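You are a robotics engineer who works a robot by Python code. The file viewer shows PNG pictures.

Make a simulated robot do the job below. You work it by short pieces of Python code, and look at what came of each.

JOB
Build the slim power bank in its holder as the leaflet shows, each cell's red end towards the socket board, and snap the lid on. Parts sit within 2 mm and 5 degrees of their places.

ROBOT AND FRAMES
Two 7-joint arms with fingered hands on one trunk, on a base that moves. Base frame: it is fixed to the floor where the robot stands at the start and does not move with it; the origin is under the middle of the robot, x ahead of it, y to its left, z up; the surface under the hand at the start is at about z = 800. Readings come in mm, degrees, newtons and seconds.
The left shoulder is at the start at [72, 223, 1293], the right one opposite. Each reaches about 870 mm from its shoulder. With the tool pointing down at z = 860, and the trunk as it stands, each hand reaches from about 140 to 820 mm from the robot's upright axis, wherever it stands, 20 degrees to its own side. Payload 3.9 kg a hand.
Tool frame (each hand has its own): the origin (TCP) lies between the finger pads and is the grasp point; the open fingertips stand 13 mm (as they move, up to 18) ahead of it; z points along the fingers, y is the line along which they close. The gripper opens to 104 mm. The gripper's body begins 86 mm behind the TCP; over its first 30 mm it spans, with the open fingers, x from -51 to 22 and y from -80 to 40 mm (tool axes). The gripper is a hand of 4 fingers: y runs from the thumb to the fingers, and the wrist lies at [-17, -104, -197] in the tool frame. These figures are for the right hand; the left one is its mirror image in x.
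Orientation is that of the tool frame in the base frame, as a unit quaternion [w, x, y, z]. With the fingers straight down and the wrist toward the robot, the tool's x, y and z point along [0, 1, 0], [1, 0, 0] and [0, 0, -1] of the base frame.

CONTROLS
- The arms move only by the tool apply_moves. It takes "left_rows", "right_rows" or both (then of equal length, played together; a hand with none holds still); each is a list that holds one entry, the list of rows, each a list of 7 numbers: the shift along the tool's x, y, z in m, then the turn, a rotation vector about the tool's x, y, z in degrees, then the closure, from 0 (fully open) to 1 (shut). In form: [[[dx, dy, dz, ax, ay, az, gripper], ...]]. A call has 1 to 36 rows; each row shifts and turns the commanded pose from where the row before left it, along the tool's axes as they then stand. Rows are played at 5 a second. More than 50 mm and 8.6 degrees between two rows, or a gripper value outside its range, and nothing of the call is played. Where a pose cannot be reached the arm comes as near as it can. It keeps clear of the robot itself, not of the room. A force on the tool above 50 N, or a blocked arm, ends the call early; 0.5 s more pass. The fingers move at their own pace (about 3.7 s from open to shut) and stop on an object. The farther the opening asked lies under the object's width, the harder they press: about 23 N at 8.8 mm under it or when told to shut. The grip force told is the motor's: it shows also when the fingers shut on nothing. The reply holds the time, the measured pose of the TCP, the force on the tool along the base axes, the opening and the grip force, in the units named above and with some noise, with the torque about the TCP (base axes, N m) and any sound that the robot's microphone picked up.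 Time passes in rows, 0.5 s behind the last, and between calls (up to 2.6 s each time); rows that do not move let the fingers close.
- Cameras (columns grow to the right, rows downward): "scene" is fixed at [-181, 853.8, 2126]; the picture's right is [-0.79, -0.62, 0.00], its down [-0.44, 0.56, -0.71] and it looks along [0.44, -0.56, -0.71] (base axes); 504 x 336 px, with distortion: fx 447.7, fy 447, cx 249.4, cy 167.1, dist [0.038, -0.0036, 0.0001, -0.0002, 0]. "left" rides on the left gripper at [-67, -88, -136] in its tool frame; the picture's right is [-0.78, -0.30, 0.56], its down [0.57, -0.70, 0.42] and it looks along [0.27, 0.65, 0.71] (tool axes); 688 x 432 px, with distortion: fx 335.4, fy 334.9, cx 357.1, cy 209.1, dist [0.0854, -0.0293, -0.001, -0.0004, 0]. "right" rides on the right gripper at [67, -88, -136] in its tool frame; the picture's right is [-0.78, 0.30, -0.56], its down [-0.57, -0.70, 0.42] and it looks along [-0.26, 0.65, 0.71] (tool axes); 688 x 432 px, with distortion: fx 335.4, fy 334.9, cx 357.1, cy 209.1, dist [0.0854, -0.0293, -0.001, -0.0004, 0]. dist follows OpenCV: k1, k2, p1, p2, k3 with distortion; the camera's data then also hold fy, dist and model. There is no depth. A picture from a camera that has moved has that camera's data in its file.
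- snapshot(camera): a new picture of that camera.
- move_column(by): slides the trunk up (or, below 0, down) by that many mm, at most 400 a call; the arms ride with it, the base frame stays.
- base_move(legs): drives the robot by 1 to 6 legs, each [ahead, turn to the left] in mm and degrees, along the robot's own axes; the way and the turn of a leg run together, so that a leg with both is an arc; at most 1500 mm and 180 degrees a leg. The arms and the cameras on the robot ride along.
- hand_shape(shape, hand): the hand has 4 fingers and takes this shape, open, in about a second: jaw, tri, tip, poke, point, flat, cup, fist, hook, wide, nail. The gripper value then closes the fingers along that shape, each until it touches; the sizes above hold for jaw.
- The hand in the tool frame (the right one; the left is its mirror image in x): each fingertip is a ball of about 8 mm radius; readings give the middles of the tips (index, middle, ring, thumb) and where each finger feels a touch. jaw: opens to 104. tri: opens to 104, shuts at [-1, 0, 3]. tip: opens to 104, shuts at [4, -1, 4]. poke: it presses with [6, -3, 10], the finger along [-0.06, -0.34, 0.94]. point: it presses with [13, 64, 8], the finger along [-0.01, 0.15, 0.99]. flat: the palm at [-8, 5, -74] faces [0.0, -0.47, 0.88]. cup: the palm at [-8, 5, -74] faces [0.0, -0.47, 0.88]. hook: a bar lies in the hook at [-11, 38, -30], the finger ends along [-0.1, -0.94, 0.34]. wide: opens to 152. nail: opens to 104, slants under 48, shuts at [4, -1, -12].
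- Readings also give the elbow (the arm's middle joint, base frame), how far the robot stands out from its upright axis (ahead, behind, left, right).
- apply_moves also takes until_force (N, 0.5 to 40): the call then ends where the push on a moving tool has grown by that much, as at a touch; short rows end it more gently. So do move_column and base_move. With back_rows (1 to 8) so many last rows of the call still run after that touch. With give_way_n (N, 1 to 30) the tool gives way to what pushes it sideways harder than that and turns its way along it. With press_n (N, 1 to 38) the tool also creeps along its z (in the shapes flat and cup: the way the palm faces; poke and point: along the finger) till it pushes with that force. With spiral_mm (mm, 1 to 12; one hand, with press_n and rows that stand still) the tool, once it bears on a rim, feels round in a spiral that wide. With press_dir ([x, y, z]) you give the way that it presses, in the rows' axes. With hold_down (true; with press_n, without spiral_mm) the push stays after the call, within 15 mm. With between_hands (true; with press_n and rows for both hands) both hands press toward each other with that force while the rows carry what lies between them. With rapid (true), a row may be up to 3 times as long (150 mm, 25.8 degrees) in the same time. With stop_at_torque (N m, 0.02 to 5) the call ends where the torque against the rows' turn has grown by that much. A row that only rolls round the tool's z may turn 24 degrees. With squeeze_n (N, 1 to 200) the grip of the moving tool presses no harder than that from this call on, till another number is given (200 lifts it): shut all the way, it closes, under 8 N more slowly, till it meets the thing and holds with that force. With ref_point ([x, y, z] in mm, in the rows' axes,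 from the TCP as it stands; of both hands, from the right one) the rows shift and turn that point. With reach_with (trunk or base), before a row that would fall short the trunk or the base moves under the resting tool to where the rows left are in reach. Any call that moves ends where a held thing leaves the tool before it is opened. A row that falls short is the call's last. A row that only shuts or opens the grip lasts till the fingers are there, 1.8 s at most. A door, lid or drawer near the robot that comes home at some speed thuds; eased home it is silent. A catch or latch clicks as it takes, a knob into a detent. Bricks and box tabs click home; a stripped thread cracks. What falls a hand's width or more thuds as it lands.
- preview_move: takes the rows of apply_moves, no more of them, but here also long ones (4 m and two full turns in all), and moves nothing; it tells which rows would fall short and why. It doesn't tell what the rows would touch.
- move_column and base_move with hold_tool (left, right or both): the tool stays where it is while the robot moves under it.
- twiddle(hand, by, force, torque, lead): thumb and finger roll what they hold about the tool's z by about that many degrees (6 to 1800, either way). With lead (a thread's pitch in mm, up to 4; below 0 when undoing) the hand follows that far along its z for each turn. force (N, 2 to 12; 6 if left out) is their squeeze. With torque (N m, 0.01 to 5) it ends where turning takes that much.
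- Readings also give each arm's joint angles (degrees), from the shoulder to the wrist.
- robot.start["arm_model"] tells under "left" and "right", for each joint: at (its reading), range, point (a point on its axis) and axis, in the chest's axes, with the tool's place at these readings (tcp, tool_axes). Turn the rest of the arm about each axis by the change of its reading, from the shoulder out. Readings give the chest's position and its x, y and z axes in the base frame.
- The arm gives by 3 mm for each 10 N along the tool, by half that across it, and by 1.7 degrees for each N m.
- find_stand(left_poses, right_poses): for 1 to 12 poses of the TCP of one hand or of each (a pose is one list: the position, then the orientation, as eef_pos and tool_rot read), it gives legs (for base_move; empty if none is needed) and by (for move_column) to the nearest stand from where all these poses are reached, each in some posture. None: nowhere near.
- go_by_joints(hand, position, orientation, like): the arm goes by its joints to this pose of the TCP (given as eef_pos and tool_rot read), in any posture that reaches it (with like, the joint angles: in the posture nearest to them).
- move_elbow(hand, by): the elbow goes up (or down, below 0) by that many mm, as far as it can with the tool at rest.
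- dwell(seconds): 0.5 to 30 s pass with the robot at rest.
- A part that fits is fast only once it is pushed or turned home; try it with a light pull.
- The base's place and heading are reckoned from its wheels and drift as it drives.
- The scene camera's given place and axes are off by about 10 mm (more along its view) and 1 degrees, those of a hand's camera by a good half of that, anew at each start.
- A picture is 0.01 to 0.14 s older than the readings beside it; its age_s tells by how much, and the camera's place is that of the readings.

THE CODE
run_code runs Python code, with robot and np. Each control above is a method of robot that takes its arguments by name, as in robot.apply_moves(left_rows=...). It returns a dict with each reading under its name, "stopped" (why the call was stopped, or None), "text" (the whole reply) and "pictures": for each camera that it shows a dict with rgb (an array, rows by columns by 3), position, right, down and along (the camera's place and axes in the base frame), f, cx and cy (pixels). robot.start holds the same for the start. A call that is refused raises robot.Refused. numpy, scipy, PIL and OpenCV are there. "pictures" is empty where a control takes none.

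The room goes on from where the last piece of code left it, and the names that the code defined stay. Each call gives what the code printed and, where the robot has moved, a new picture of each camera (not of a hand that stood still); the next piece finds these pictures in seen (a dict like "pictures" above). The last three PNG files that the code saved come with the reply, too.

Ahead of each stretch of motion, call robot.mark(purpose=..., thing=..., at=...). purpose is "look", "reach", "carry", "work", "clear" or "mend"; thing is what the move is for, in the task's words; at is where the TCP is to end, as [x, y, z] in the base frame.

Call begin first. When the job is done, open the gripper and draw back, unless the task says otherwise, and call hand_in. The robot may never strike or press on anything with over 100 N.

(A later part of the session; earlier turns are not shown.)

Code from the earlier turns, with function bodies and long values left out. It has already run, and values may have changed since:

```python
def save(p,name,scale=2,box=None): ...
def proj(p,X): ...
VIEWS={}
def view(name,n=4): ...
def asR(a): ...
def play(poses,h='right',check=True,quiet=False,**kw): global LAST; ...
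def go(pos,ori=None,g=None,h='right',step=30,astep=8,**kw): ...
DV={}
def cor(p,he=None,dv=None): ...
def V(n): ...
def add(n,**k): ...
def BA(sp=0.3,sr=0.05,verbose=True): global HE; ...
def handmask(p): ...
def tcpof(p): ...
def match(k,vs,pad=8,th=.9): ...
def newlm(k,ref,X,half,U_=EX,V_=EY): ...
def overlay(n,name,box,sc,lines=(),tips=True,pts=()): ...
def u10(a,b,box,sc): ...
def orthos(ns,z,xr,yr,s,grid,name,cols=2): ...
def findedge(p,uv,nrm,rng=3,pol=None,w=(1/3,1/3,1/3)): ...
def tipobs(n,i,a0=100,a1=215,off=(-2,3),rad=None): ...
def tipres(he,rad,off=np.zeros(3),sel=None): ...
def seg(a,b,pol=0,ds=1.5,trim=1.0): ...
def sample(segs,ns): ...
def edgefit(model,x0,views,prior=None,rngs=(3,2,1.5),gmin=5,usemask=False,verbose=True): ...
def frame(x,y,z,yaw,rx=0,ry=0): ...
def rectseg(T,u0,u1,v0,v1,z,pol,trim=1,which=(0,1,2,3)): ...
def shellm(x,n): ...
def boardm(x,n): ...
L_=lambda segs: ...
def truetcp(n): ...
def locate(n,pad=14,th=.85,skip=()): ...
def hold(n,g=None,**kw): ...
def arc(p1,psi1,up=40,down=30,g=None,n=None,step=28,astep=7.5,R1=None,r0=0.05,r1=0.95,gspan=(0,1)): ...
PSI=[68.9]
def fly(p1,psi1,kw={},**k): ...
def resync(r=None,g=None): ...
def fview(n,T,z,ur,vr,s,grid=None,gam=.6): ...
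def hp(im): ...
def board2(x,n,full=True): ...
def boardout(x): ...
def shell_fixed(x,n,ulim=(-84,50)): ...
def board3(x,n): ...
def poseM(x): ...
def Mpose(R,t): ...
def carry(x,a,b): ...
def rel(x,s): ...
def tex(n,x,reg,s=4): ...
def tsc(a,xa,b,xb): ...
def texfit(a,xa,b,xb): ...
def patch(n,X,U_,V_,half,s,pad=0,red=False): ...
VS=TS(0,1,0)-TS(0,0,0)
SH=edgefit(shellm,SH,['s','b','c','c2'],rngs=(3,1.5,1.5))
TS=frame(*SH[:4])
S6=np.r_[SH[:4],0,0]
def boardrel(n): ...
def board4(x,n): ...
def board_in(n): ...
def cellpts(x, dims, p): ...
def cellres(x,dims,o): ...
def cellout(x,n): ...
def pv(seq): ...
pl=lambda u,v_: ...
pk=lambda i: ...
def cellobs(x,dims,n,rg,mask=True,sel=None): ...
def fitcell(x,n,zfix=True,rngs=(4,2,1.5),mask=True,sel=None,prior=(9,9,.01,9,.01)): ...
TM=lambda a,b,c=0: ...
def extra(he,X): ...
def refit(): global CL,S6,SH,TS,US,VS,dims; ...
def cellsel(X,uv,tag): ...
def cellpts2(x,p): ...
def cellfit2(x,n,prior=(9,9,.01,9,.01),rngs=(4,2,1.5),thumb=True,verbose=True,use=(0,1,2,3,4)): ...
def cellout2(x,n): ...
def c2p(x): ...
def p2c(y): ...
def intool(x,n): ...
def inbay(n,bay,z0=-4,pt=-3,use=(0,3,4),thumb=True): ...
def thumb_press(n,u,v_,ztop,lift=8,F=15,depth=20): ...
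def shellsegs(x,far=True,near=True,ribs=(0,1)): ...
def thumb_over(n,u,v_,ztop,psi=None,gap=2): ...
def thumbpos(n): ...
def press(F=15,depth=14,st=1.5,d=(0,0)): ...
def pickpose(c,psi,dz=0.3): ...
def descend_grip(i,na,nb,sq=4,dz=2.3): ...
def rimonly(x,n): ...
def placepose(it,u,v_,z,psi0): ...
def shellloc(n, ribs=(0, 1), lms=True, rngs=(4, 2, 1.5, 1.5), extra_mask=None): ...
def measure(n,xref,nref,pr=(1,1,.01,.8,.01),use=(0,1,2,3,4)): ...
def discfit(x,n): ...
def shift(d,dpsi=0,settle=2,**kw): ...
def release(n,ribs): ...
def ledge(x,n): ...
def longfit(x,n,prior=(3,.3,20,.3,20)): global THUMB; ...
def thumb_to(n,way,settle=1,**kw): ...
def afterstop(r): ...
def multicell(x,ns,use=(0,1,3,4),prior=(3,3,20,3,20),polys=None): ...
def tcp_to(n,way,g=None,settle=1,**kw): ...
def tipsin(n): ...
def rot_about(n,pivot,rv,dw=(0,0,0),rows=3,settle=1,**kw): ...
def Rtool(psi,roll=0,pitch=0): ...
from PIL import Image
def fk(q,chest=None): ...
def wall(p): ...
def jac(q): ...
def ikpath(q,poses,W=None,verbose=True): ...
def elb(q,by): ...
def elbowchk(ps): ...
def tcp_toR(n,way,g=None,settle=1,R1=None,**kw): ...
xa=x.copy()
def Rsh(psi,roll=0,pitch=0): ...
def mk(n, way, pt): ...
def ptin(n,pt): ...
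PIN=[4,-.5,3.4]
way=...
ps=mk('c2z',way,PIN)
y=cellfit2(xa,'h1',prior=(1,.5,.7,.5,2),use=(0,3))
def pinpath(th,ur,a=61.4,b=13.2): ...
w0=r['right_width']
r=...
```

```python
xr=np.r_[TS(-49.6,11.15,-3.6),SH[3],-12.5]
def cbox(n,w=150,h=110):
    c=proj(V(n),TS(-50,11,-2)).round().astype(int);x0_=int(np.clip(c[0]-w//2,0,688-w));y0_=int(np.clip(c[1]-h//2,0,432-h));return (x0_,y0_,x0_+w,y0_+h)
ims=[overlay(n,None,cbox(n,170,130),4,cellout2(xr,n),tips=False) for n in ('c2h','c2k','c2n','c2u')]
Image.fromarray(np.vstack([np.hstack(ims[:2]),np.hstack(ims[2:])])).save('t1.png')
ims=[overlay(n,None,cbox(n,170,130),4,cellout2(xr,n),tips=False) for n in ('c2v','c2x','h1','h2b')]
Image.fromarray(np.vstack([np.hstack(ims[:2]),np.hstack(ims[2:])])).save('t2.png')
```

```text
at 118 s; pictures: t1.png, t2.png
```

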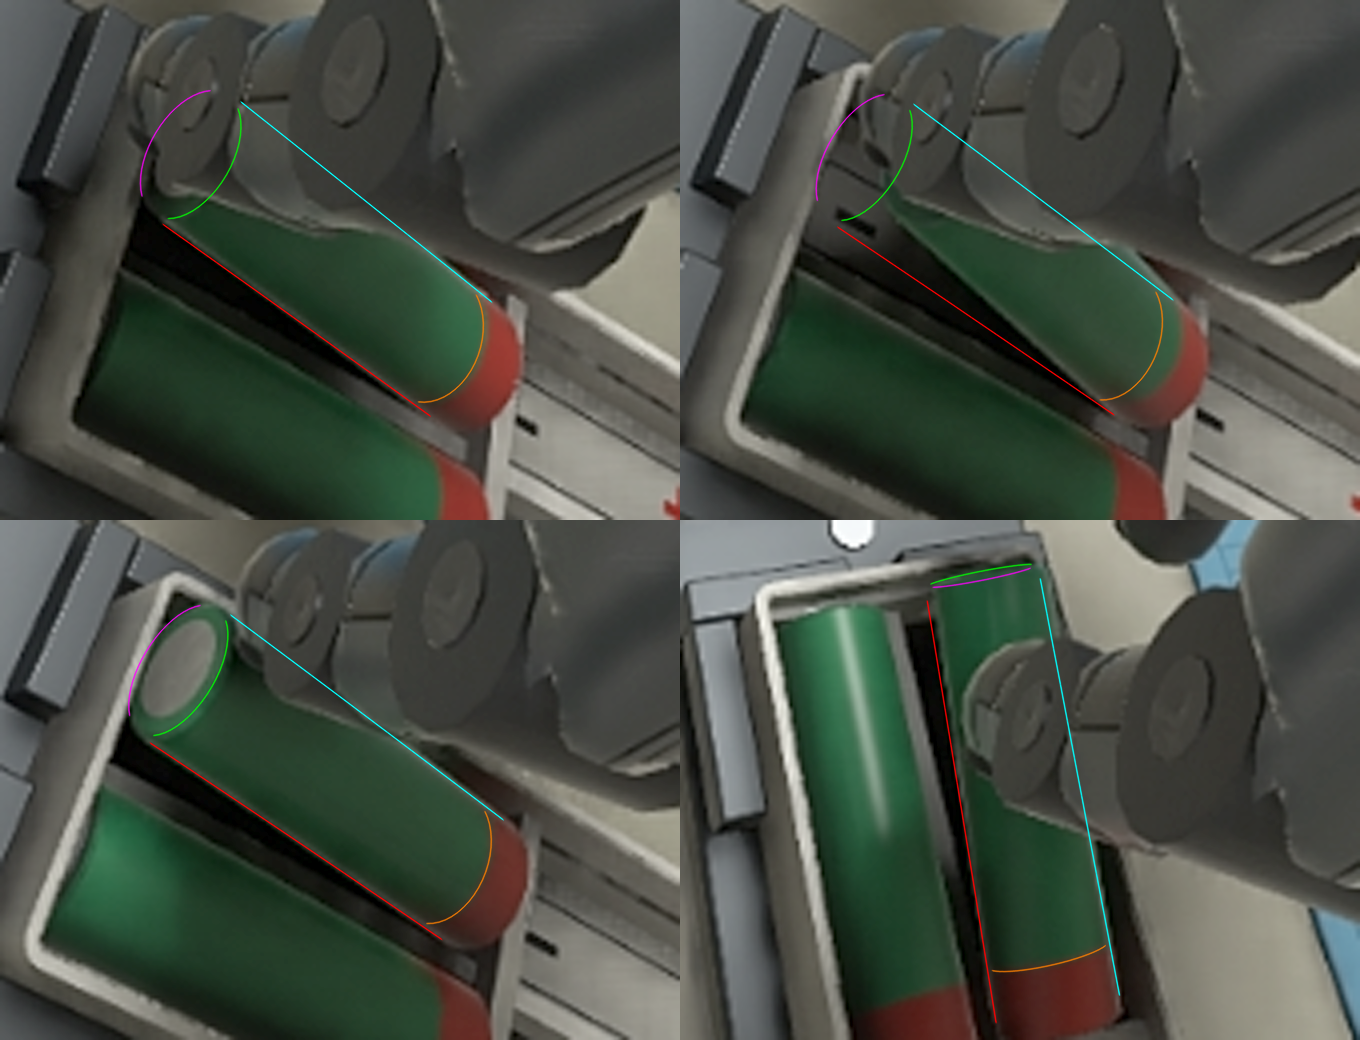

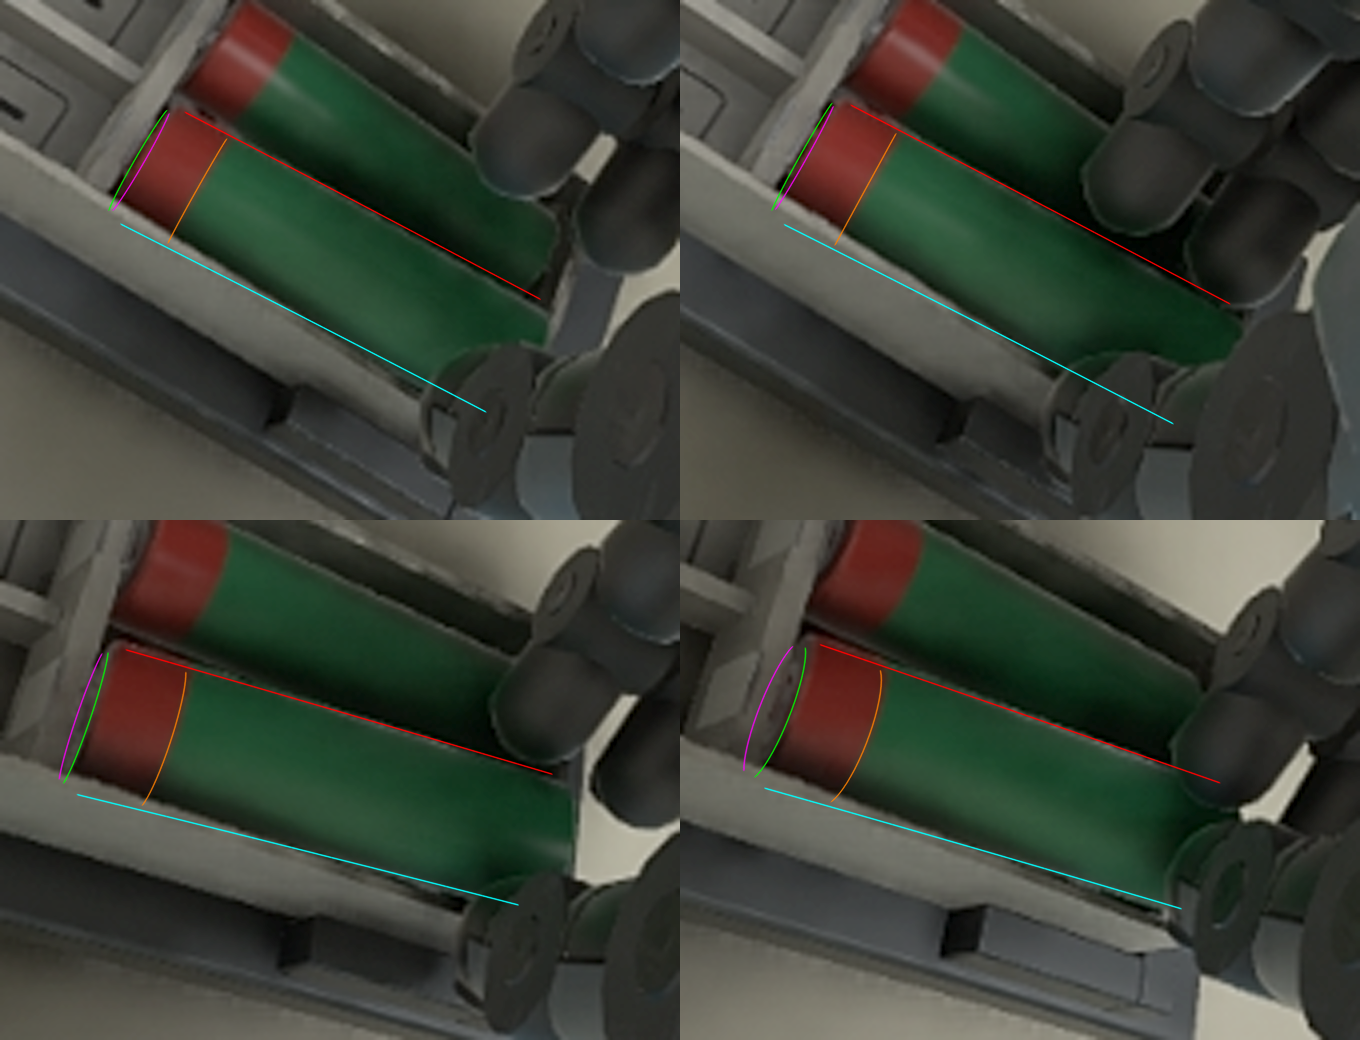

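```python
R_=Rsh(155,2,11)
way=[((-74.5,11.6,14.6),Rsh(155,3.6,13),.9),((-75.5,12,14),Rsh(155,3,12.5),.82),((-77,12.6,12.5),R_,.82),((-77.3,13.2,9.5),R_,.82),((-77.3,14,7),R_,.82),((-77.3,14.3,5.2),R_,.82)]
ps=mk('h2b',way,PIN)
robot.mark(purpose='mend',thing='tilted cell (pinch its raised end lower)',at=ps[-1][0].tolist())
r=play(ps+ps[-1:])
view('h4');shellloc('h4',ribs=(1,));tipsin('h4');ptin('h4',PIN)
y=cellfit2(xr+np.r_[VS,1,0],'h4',prior=(2,2,.01,3,.01),use=(0,3));print(rel(c2p(y),S6).round(2))
overlay('h4','t.png',(230,170,430,350),6,cellout2(y,'h4'),tips=False);
```

```text
t: 119.4
right_eef_pos: [418.2, 57.4, 842.4]
right_tool_rot: [0.074, -0.532, 0.841, 0.063]
right_wrist_force: [0.4, -0.5, 4.4]
right_ft_torque: [0.01, 0.04, 0.01]
right_width: 18.0
right_gripper_force: 0.0
right_shape: tri
right_fingertips: [[7.9, 16.6, 4.4], [-10.8, 17.2, 3.7], [-30.2, -7.3, -54.3], [-0.1, -17.7, 2.9]]
right_touch: [[10.1, 14.4, 10.8], -, -, -]
right_joint angles: [31.6, 38.3, -54.0, 102.4, 87.6, -87.1, -105.9]
right_elbow: [251.0, -238.9, 1103.6]
right joints allow a turn about the tool's z of: [150.0, -170.0]
robot x, y, heading: [34.6, 141.0, -3.9]
chest position: [35.2, 141.3, 1291.1]
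stops so far: 1
h4 edges 338 ['p3', 'p4', 'n3', 'n4'] rms 0.29 DV [-0.1   0.11  0.01] [-1.22 -1.15 -0.62] tcp [417.75  59.59 841.04] -cmd [-1.5  0.4  1.1]
tcp [-81.3  14.3  10.1] [[-79.3, -3.7, 4.7], [-96.9, 0.8, 9.0], [-77.1, 31.4, 6.8]] 154.8
pt [-78.03  13.76   5.96]
cell [ 409.38   29.3   827.35 -100.83  -12.5 ] [(40, 0.03), (0, None), (0, None), (16, -0.01), (0, None)]
[-50.04  10.86  -3.6   -1.63  -0.    12.5 ]
at 119 s; pictures: scene, right, t.png
```

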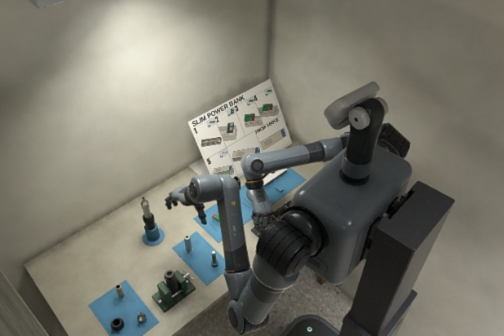

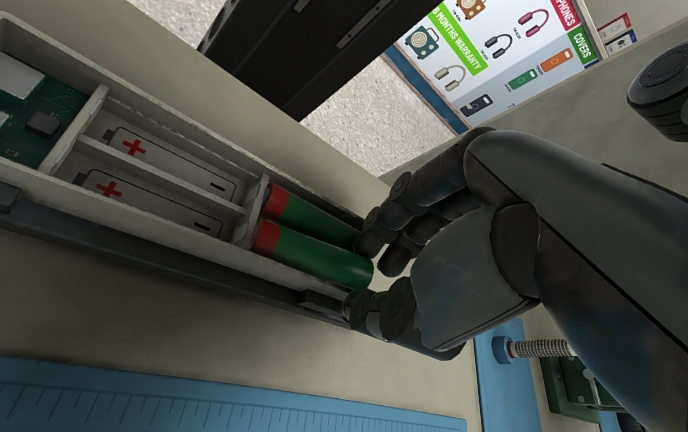

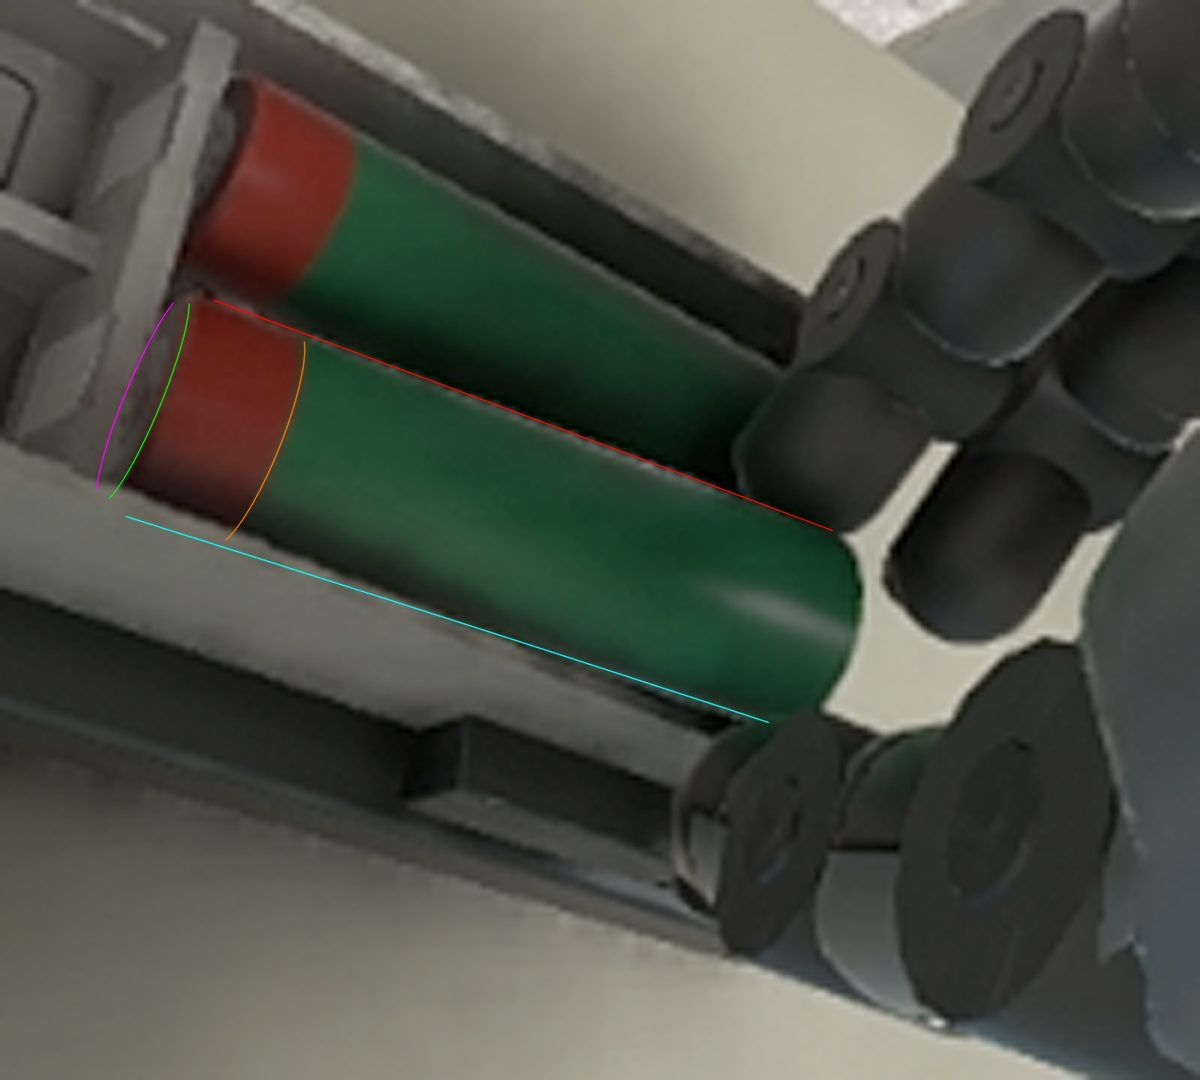

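```python
R_=Rsh(155,1,11)
ps=mk('h4',[((-77.3,15.5,5.0),R_,.82)]*3,PIN)
r=play(ps)
view('h5');shellloc('h5',ribs=(1,));tipsin('h5');ptin('h5',PIN)
y=cellfit2(y,'h5',prior=(2,2,.01,3,.01),use=(0,3));print(rel(c2p(y),S6).round(2))
overlay('h5','t.png',(230,170,430,350),6,cellout2(y,'h5'),tips=False);
```

```text
t: 120.1
right_eef_pos: [418.9, 57.0, 840.2]
right_tool_rot: [0.069, -0.536, 0.839, 0.068]
right_wrist_force: [1.4, 0.9, 6.4]
right_mean force: [0.49, 0.25, 7.09]
right_ft_torque: [-0.01, 0.12, 0.02]
right_width: 18.2
right_gripper_force: 0.0
right_shape: tri
right_fingertips: [[8.2, 16.5, 4.3], [-10.8, 17.2, 3.7], [-30.2, -7.3, -54.3], [-0.1, -17.7, 2.9]]
right_touch: [[11.6, 15.9, 11.0], -, -, -]
right_joint angles: [32.1, 37.8, -53.9, 101.2, 88.5, -87.9, -106.7]
right_elbow: [255.1, -241.7, 1101.6]
right joints allow a turn about the tool's z of: [160.0, -170.0]
robot x, y, heading: [34.6, 141.0, -3.9]
chest position: [35.2, 141.6, 1291.1]
stops so far: 1
h5 edges 334 ['p3', 'p4', 'n3', 'n4'] rms 0.28 DV [-0.07  0.06 -0.05] [-0.9  -0.64 -0.48] tcp [419.29  59.22 840.7 ] -cmd [-1.6  1.   1.7]
tcp [-81.2  15.9   9.7] [[-78.6, -2.2, 4.6], [-96.7, 2.3, 8.8], [-77.1, 33.0, 6.2]] 155.3
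pt [-77.9   15.31   5.64]
cell [ 409.57   29.3   827.35 -101.16  -12.5 ] [(40, -0.0), (0, None), (0, None), (16, -0.01), (0, None)]
[-50.07  11.05  -3.6   -1.96   0.    12.5 ]
at 120 s; pictures: scene, t.png
```

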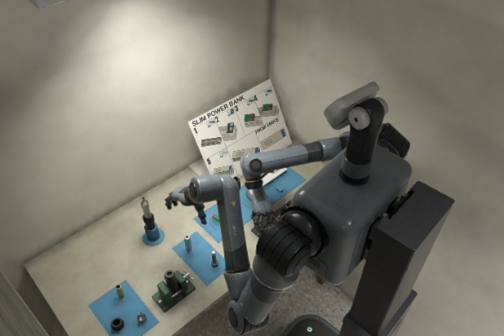

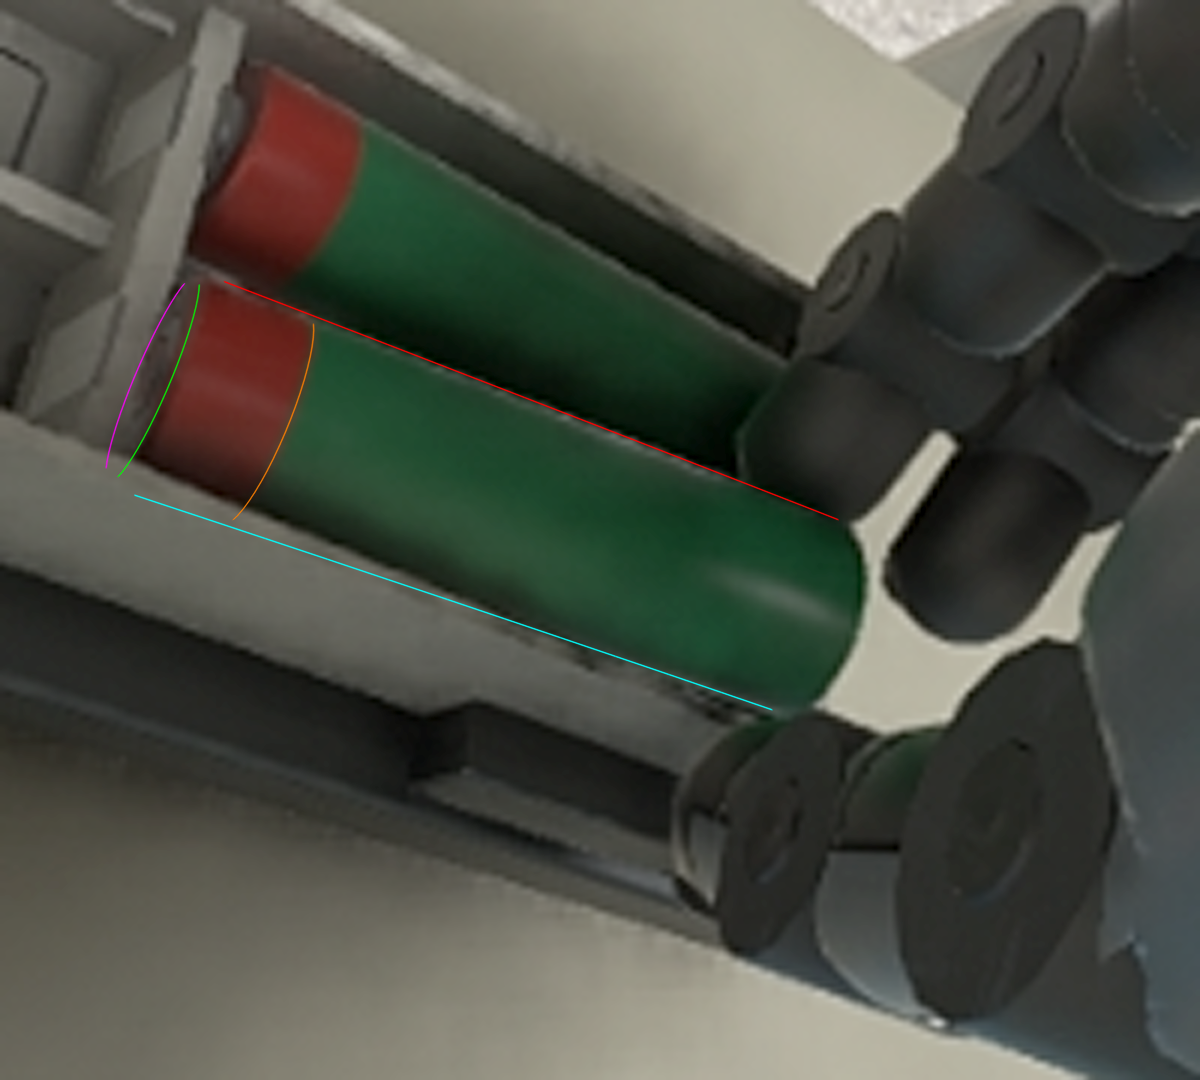

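```python
R_=Rsh(155,2.5,11)
# commanded offsets taken from the unloaded view h2b
ps=mk('h2b',[((-76.6,14.0,5.7),R_,.82),((-76.6,14.0,5.7),R_,1.0)],PIN)
r=play(ps,squeeze_n=3.5)
view('h6',2);shellloc('h6',ribs=(1,));tipsin('h6');ptin('h6',PIN)
y=cellfit2(y,'h6',prior=(2,2,.01,3,.01),use=(0,3));print(rel(c2p(y),S6).round(2))
overlay('h6','t.png',(230,170,430,350),6,cellout2(y,'h6'),tips=False);
```

```text
t: 121.6
right_eef_pos: [415.8, 57.0, 842.1]
right_tool_rot: [0.081, -0.532, 0.841, 0.06]
right_wrist_force: [1.1, -0.3, 3.6]
right_ft_torque: [0.01, 0.01, -0.01]
right_width: 9.3
right_gripper_force: 3.8
right_shape: tri
right_fingertips: [[8.2, 16.5, 4.3], [-11.0, 5.3, 2.8], [-29.7, -7.1, -57.6], [0.2, -13.5, 4.2]]
right_touch: [[9.7, 13.9, 9.9], -, -, [2.2, -6.6, 5.9]]
right_joint angles: [31.2, 38.8, -53.9, 103.3, 87.0, -86.6, -105.9]
right_elbow: [250.1, -244.2, 1099.8]
right joints allow a turn about the tool's z of: [150.0, -170.0]
robot x, y, heading: [34.6, 141.0, -3.9]
chest position: [35.6, 141.3, 1291.1]
stops so far: 1
h6 edges 325 ['p3', 'p4', 'n3', 'n4'] rms 0.27 DV [-0.02  0.01 -0.11] [-0.86  0.47  0.01] tcp [418.35  58.96 841.02] -cmd [-0.5  0.4  0.5]
tcp [-80.8  15.   10.1] [[-78.5, -3.0, 4.5], [-93.1, 13.1, 9.6], [-77.6, 28.0, 5.7]] 154.5
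pt [-77.52  14.48   5.93]
cell [ 409.31   29.22  827.35 -100.47  -12.5 ] [(40, 0.03), (0, None), (0, None), (16, 0.01), (0, None)]
[-49.95  10.81  -3.6   -1.27  -0.    12.5 ]
at 122 s; pictures: scene, right, t.png
```

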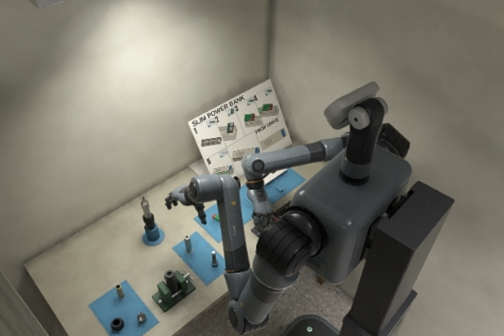

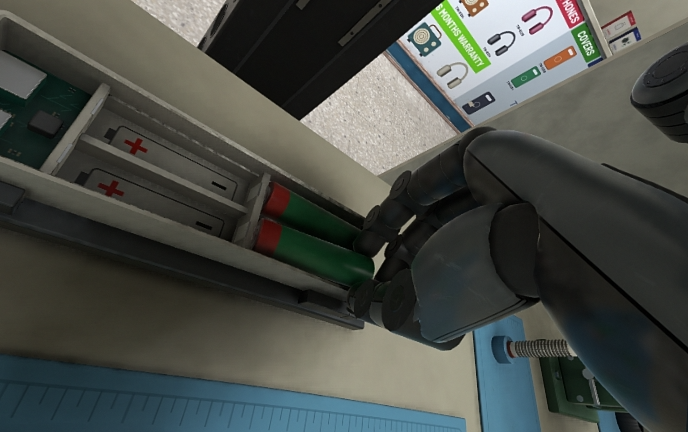

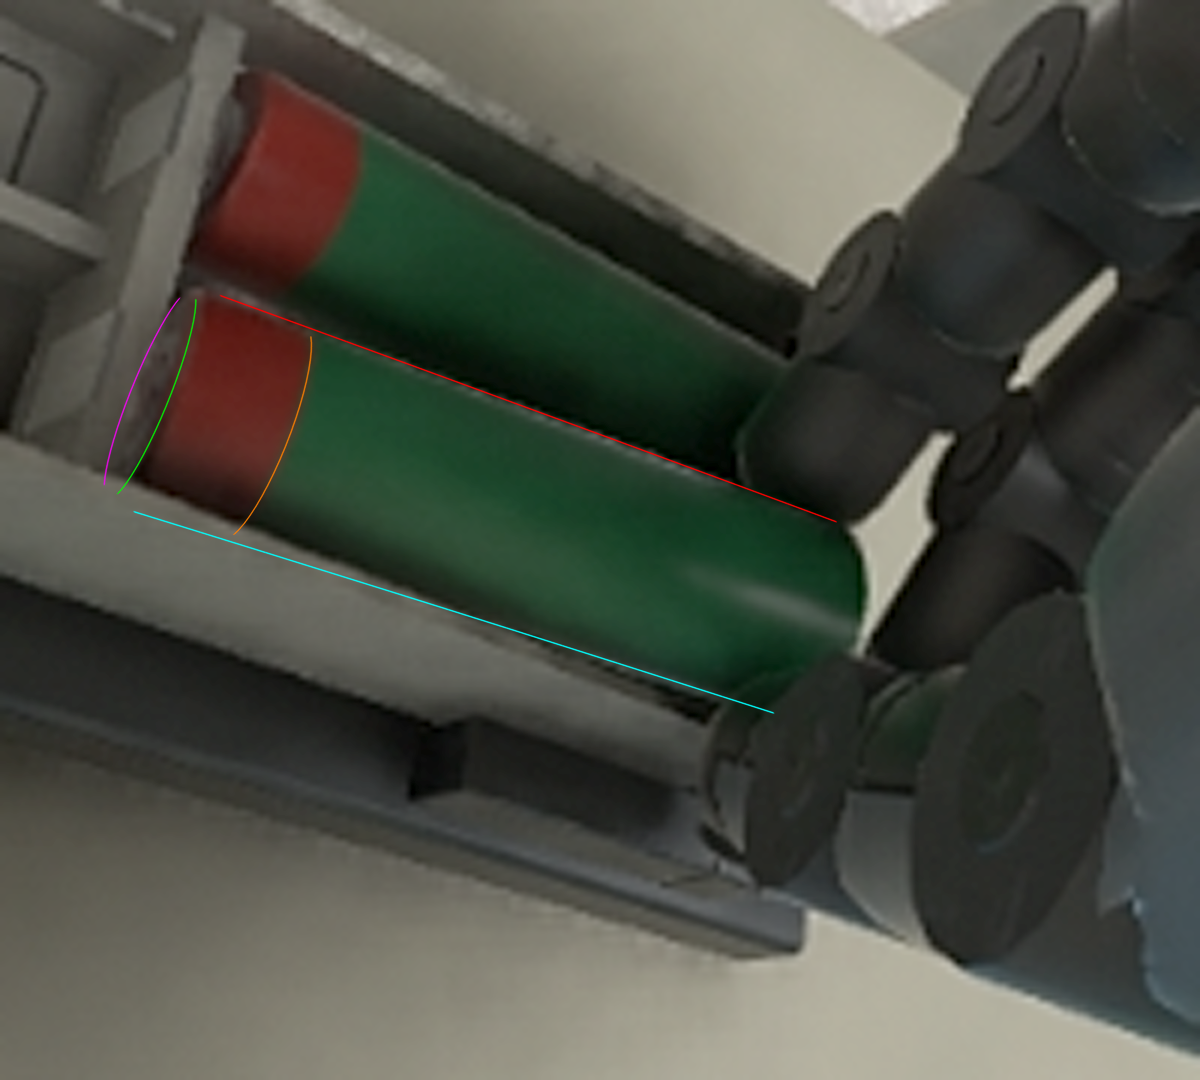

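```python
def pp(th,ur):
    q=pinpath(th,ur,62.5,12.3);return (q[0],13.8,q[2])
print(np.round(pp(12.4,-19.2),1))
robot.mark(purpose='mend',thing='tilted cell (draw it out onto the end rim)',at=TS(-98,14,24).tolist())
def st(r): print(r['t'],r['right_width'],r['right_gripper_force'],r.get('right_touch'),np.array(r['right_fingertips'])[[0,1,3]].tolist(),r['right_wrist_force'],r['stopped'],r.get('heard'))
r=play(mk('h6',[(pp(th,ur),Rsh(155,2.5,th-1.4),1.0) for th,ur in ((13.6,-19.7),(14.6,-20.1),(16,-20.6),(18,-21.2),(20.3,-22))],PIN),quiet=True);st(r)
view('h7',1)
if not r['stopped'] and r.get('right_touch') and r['right_touch'][0] and r['right_touch'][0][1]-r['right_touch'][3][1]>13.5:
    ps=mk('h6',[(pp(th,ur),Rsh(155,2.5,th-2.4),1.0) for th,ur in ((23,-26),(25.5,-32),(27.5,-38),(28.8,-43.5),(27.8,-45.5))],PIN)
    if elbowchk(ps)>85:
        r=play(ps,quiet=True);st(r)
        view('h8',2)
        save(VIEWS['h8'],'t3.png',5,(200,170,450,370))
save(VIEWS['h7'],'t2.png',5,(200,170,450,370))
```

```text
[-77.6  13.8   5.7]
123.1 7.9 3.2 [[7.4, 9.5, 8.4], None, None, [3.2, -4.6, 8.4]] [[8.2, 15.4, 4.2], [-11.0, 5.1, 2.8], [0.1, -9.9, 2.3]] [-0.1, -1.0, 0.0] None None
min wall 121 end q [  27.   40.  -48.  105.   93.  -82. -117.]
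124.1 0.0 0.1 None [[8.1, 11.5, 3.5], [-10.6, 5.5, 4.3], [0.6, -7.3, 2.8]] [0.6, 0.2, 1.1] stopped in row 4 (right hand): the held thing left the tool; the commanded pose is now the measured one None
at 124 s; pictures: scene, right, t3.png, t2.png
```

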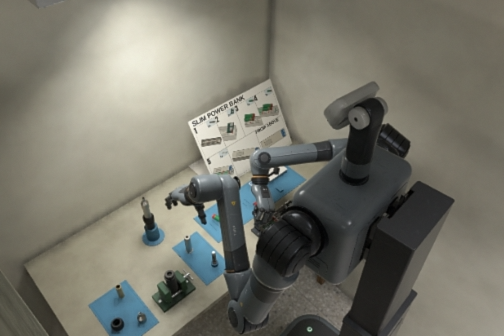

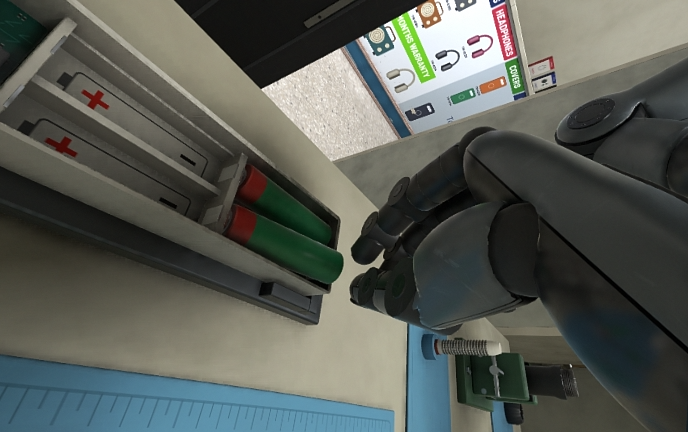

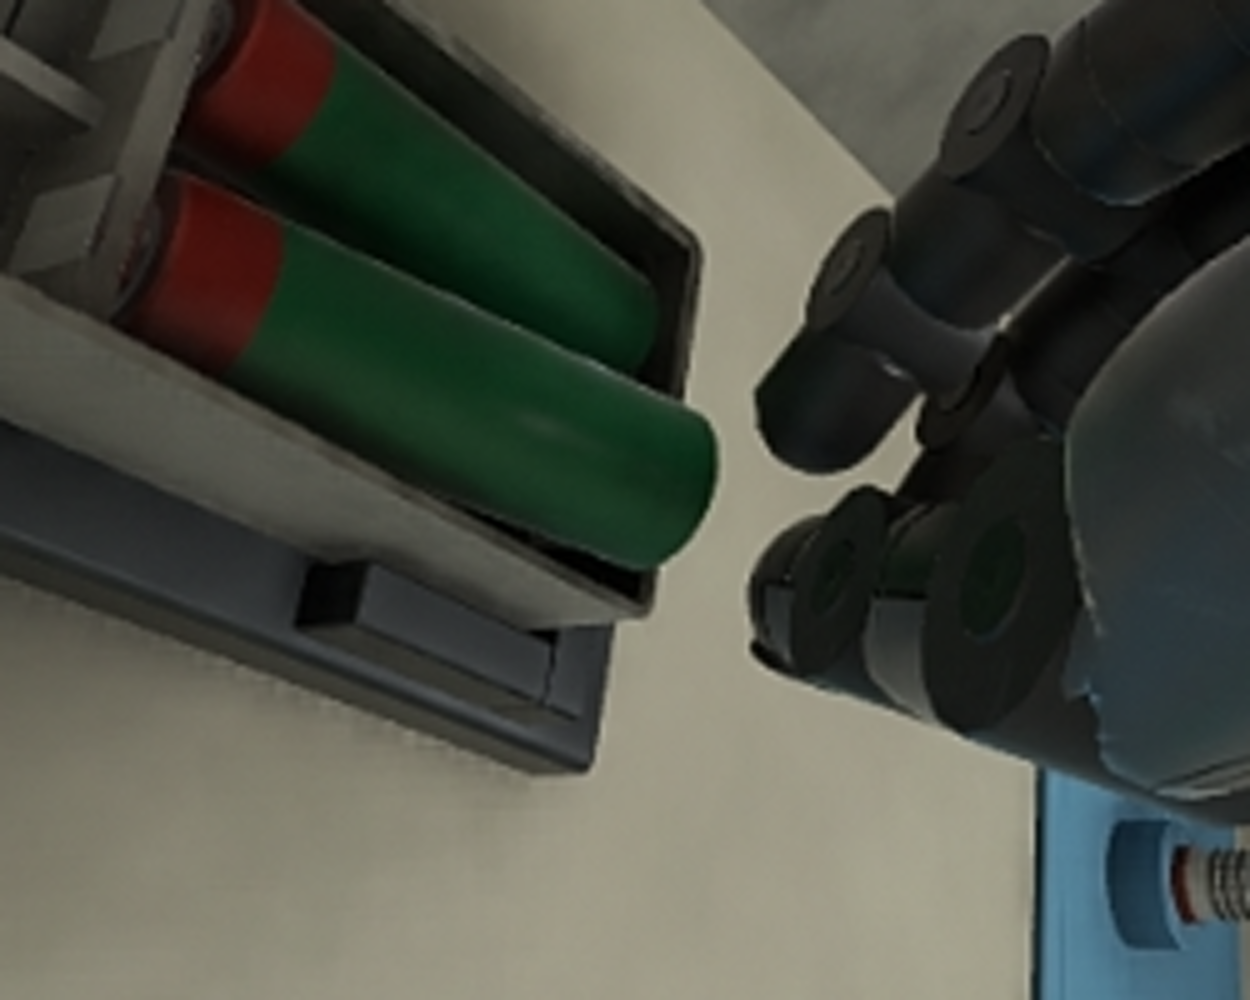

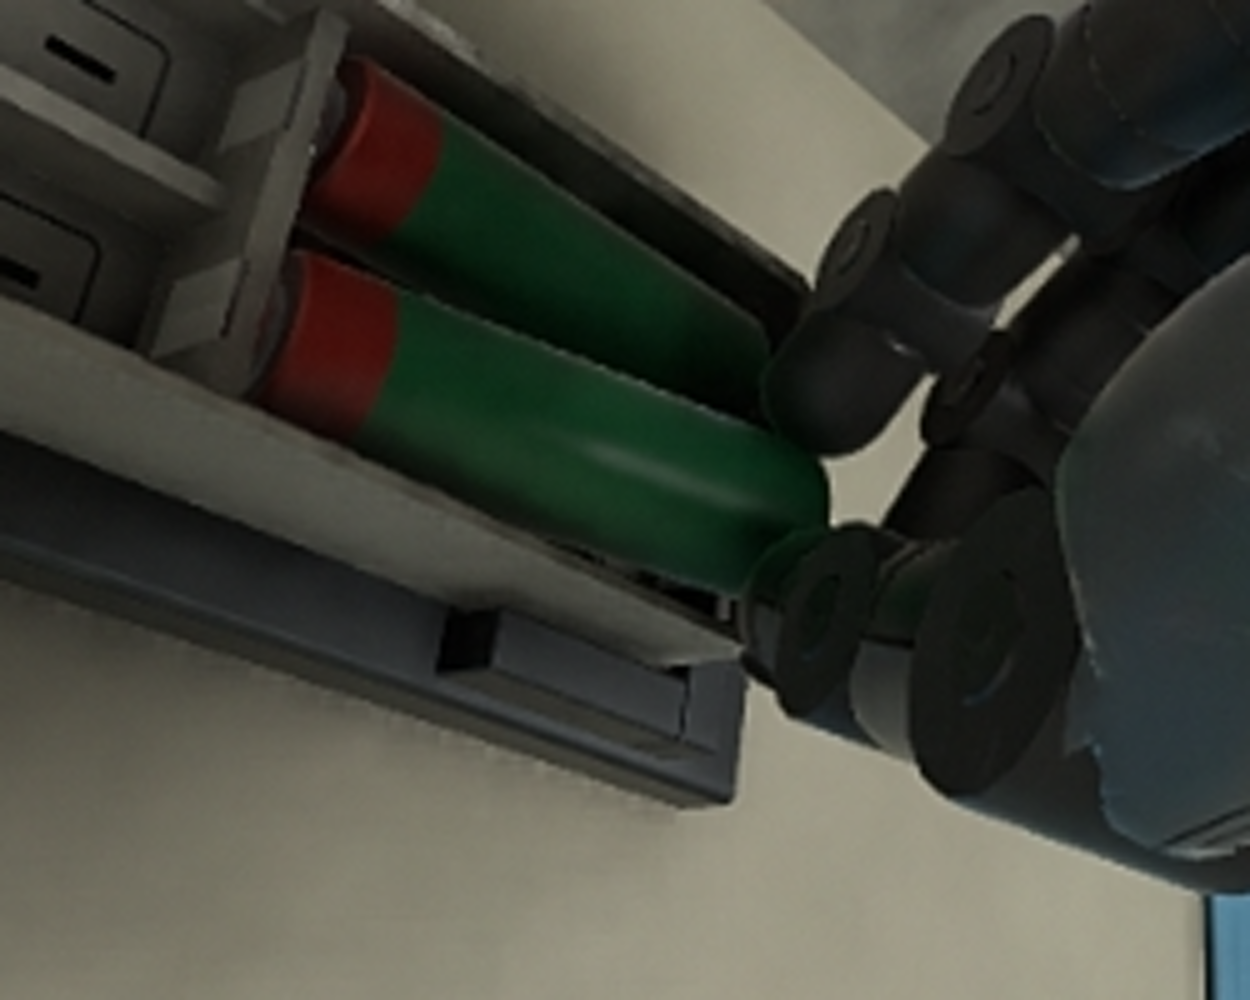

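```python
resync(g=1.0)
for n in ('h7','h8'):
    shellloc(n,ribs=(1,));tipsin(n)
def cellat(th,ur,v=10.8,yaw=-1.3):
    t=np.radians(th);return np.r_[TS(ur-33.25*np.cos(t)+9.1*np.sin(t),v,-19.75+33.25*np.sin(t)+9.1*np.cos(t)),SH[3]+yaw,-th]
def full(x,n):
    Rr,tt=poseM(c2p(x));a=np.linspace(0,2*np.pi,25)[:,None];o=cellout2(x,n)
    return [o[0],o[1],tt-32.3*Rr[:,0]+8.9*(np.cos(a)*Rr[:,1]+np.sin(a)*Rr[:,2]),o[3],o[4]]
ims=[overlay(n,None,(225,180,405,320),4,full(cellat(th,-16.1-13.95*np.tan(np.radians(th))),n),tips=False) for n,th in (('h6',12.4),('h7',12.4),('h7',16),('h8',12.4))]
Image.fromarray(np.vstack([np.hstack(ims[:2]),np.hstack(ims[2:])])).save('t1.png')
```

```text
h7 edges 307 ['p3', 'p4', 'n3', 'n4'] rms 0.29 DV [ 0.    0.03 -0.08] [-1.31 -0.    0.  ] tcp [416.82  58.   848.16] -cmd [-1.   1.  -0.2]
tcp [-79.6  13.6  17.2] [[-77.7, -3.2, 11.4], [-91.8, 11.9, 18.3], [-77.5, 23.2, 14.5]] 154.8
h8 edges 283 ['p3', 'p4', 'n3', 'n4'] rms 0.32 DV [ 0.08  0.01 -0.15] [ 0.27 -0.88  0.23] tcp [419.03  69.3  855.19] -cmd [-1.7 -5.6 -0.3]
tcp [-91.1  14.   24.2] [[-88.6, 0.9, 18.6], [-103.5, 11.8, 25.3], [-89.8, 21.0, 20.9]] 155.3
at 124 s; pictures: t1.png
```

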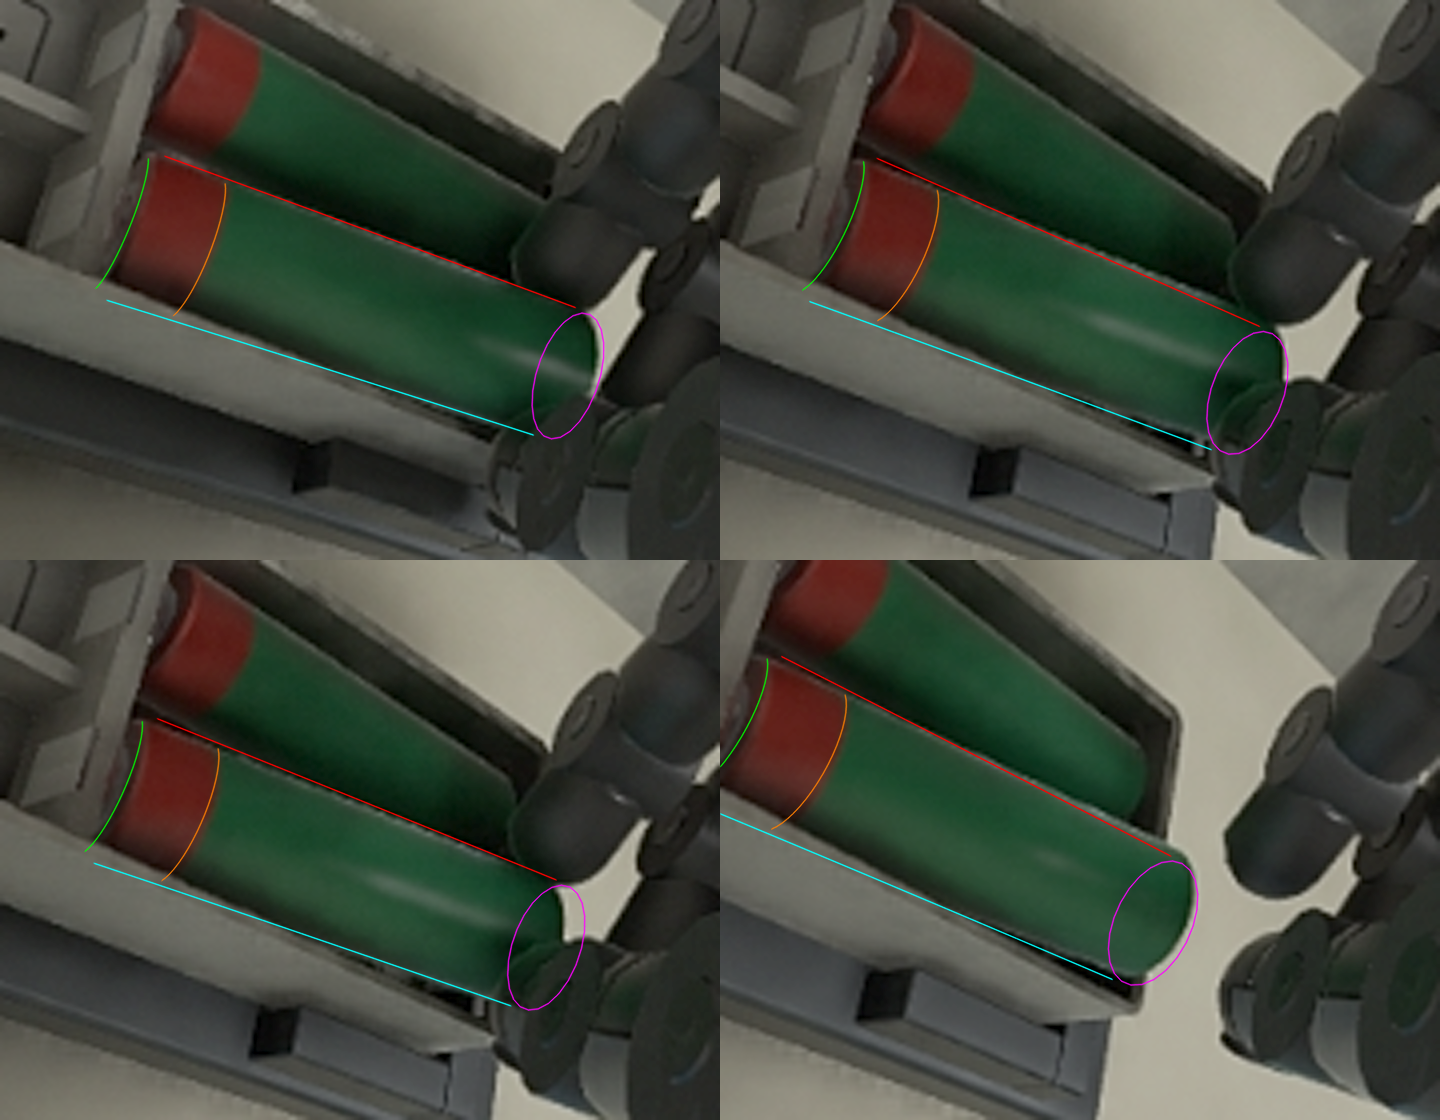

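```python
for n in ['c1f','c1g','c1h','c1i','c1j','c1k','c2f','c2g','c2h','c2i','c2j','c2k','c2l','c2m','c2n','c2o','c2p','c2q','c2r','c2s','c2t']:
    r=VIEWS[n]['r'];print(n,r['t'],r['right_wrist_force'],r.get('right_mean force'),r.get('right_touch'),r.get('heard'),(r['stopped'] or '')[:20]);tipsin(n)
ns=('c2g','c2i','c2j','c2k','c2l','c2m','c2o','c2q','c2t')
ims=[overlay(n,None,cbox(n,170,130),3,cellout2(xr,n)[:3],tips=False) for n in ns]
Image.fromarray(np.vstack([np.hstack(ims[:3]),np.hstack(ims[3:6]),np.hstack(ims[6:])])).save('t1.png')
```

```text
c1f 48.7 [-0.7, 0.6, 1.3] None [[8.6, 8.4, 3.1], [-11.6, 8.0, 5.5], None, [-1.3, -9.9, 2.6]] None 
tcp [-49.2 -11.5  12.1] [[-39.8, -27.2, 8.0], [-59.1, -25.9, 8.1], [-50.5, 4.6, 9.0]] 174.8
c1g 49.4 [0.6, 0.3, 0.1] [-0.44, -0.23, 0.26] [[9.4, 8.9, 3.5], [-10.9, 9.6, 4.5], None, [-1.5, -9.1, 2.8]] None 
tcp [-47.9 -11.4  12.3] [[-38.6, -27.1, 8.1], [-57.8, -25.8, 8.2], [-49.2, 4.6, 9.1]] 174.9
c1h 50.9 [-0.6, -0.1, -0.6] [0.22, -0.09, 0.03] None None 
tcp [-47.9 -11.2  12.2] [[-37.7, -32.7, 8.0], [-57.5, -33.8, 8.0], [-49.1, 11.1, 9.9]] 174.8
c1i 54.8 [2.2, 0.1, 3.4] None [None, None, None, [-0.3, -19.5, 9.2]] snap stopped in row 10 (r
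tcp [-52.2 -25.9   6.8] [[-42.2, -47.3, 2.2], [-61.9, -48.4, 2.1], [-53.8, -3.4, 3.7]] 174.7
c1j 55.9 [-0.3, -0.5, 0.0] None None None 
tcp [-28.  -34.9  15. ] [[-17.9, -56.4, 11.0], [-37.7, -57.5, 10.9], [-29.8, -12.0, 11.6]] 174.8
c1k 58.3 [0.9, -0.2, 2.9] None [None, None, None, [-6.4, -25.0, 11.6]] None stopped in row 9 (ri
tcp [-27.7 -32.4   9.9] [[-17.6, -53.8, 5.4], [-37.4, -54.8, 5.4], [-29.4, -9.4, 7.0]] 174.5
c2f 70.6 [-0.3, 0.0, -0.5] None [[7.6, 6.2, 4.8], [-11.4, 7.6, 6.3], None, [-1.1, -10.6, 5.4]] None 
tcp [-50.8  13.5  13.1] [[-58.7, 25.8, 8.2], [-39.7, 27.3, 9.9], [-51.2, -3.9, 10.4]] -10.4
c2g 72.5 [-0.9, -1.0, 0.1] [-0.11, -0.15, -0.16] None None 
tcp [-50.7  13.6  13. ] [[-58.6, 36.3, 9.3], [-39.5, 35.8, 8.8], [-51.0, -10.7, 9.4]] -10.5
c2h 74.1 [-0.2, -0.2, 0.2] None None None 
tcp [-88.1  35.8  21.4] [[-96.0, 58.5, 17.6], [-76.9, 58.0, 17.2], [-88.4, 11.6, 17.8]] -10.4
c2i 76.0 [0.1, 4.1, 2.4] None [None, None, None, [-4.1, -25.4, 9.6]] None 
tcp [-83.7  36.1  11.9] [[-91.5, 58.8, 8.2], [-72.4, 58.3, 7.7], [-85.6, 13.3, 10.8]] -10.5
c2j 77.5 [4.3, 19.4, 3.4] None [None, None, None, [1.2, -23.7, 11.9]] None 
tcp [-76.3  34.6  17.2] [[-84.0, 57.4, 13.6], [-64.9, 56.8, 12.9], [-83.9, 12.6, 14.1]] -10.8
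c2k 79.2 [1.8, 9.3, 3.0] None [None, None, None, [-4.4, -25.7, 12.8]] None 
tcp [-81.2  36.6  28. ] [[-89.0, 59.3, 24.2], [-69.9, 58.7, 23.5], [-83.2, 12.3, 24.4]] -10.7
c2l 81.3 [0.3, -0.6, -0.8] None None None 
tcp [-93.3  36.8  15.3] [[-101.1, 59.6, 11.5], [-82.0, 59.0, 11.1], [-91.7, 12.8, 11.8]] -10.5
c2m 82.8 [-1.3, 0.2, 1.0] None [None, None, None, [3.8, -27.1, 13.1]] None 
tcp [-73.7  34.9  25.1] [[-81.6, 57.6, 21.3], [-62.5, 57.1, 20.9], [-72.9, 10.9, 22.2]] -10.4
c2n 85.8 [-0.3, -0.3, 1.5] None [None, None, None, [2.8, -23.2, 13.4]] None stopped in row 13 (r
tcp [-73.2  39.8  23.5] [[-81.0, 62.5, 19.7], [-62.0, 62.0, 19.0], [-73.5, 19.9, 20.4]] -10.5
c2o 87.8 [1.1, -0.2, 0.2] [-0.14, 0.14, -0.02] None None 
tcp [-71.9  12.4  12.3] [[-80.6, 32.6, 7.9], [-60.5, 33.2, 8.6], [-72.5, -8.7, 9.9]] -9.1
c2p 90.2 [1.7, 0.6, 3.0] [0.32, 0.44, 2.67] [[9.1, 9.8, 5.9], [-10.5, 12.3, 12.0], None, [0.2, -7.3, 6.2]] None 
tcp [-69.5  11.7  12.2] [[-77.8, 27.1, 8.6], [-59.1, 27.1, 8.4], [-69.0, -2.4, 9.5]] -9.1
c2q 91.5 [1.1, 0.4, 0.4] None [[9.2, 7.1, 6.2], [-6.9, 8.3, 12.0], None, [2.3, -7.8, 7.3]] None 
tcp [-69.5  11.9  13.9] [[-77.3, 25.9, 9.0], [-58.3, 22.6, 12.3], [-69.7, -1.4, 10.9]] -9.0
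c2r 93.7 [-0.1, -0.1, -0.7] [0.11, 0.17, 1.83] None None 
tcp [-67.7  11.4  11.5] [[-75.4, 30.0, 7.7], [-57.1, 30.3, 7.6], [-67.6, -8.7, 8.7]] -8.9
c2s 95.5 [1.1, 0.1, 1.5] [0.41, 0.25, 0.88] [[9.2, 8.4, 5.4], [-10.8, 12.0, 12.4], None, [-0.3, -8.2, 4.5]] None 
tcp [-69.2  12.3  11.9] [[-77.0, 26.7, 8.1], [-57.7, 26.5, 7.6], [-68.9, -2.3, 10.1]] -8.9
c2t 97.3 [2.1, -1.1, 1.2] None [None, [-13.9, 11.0, 12.5], None, [0.4, -5.0, 8.8]] None stopped in row 7 (ri
tcp [-65.5  12.8  15.3] [[-74.9, 23.1, 14.5], [-55.8, 27.1, 7.7], [-66.3, 3.2, 13.4]] -9.0
at 124 s; pictures: t1.png
```

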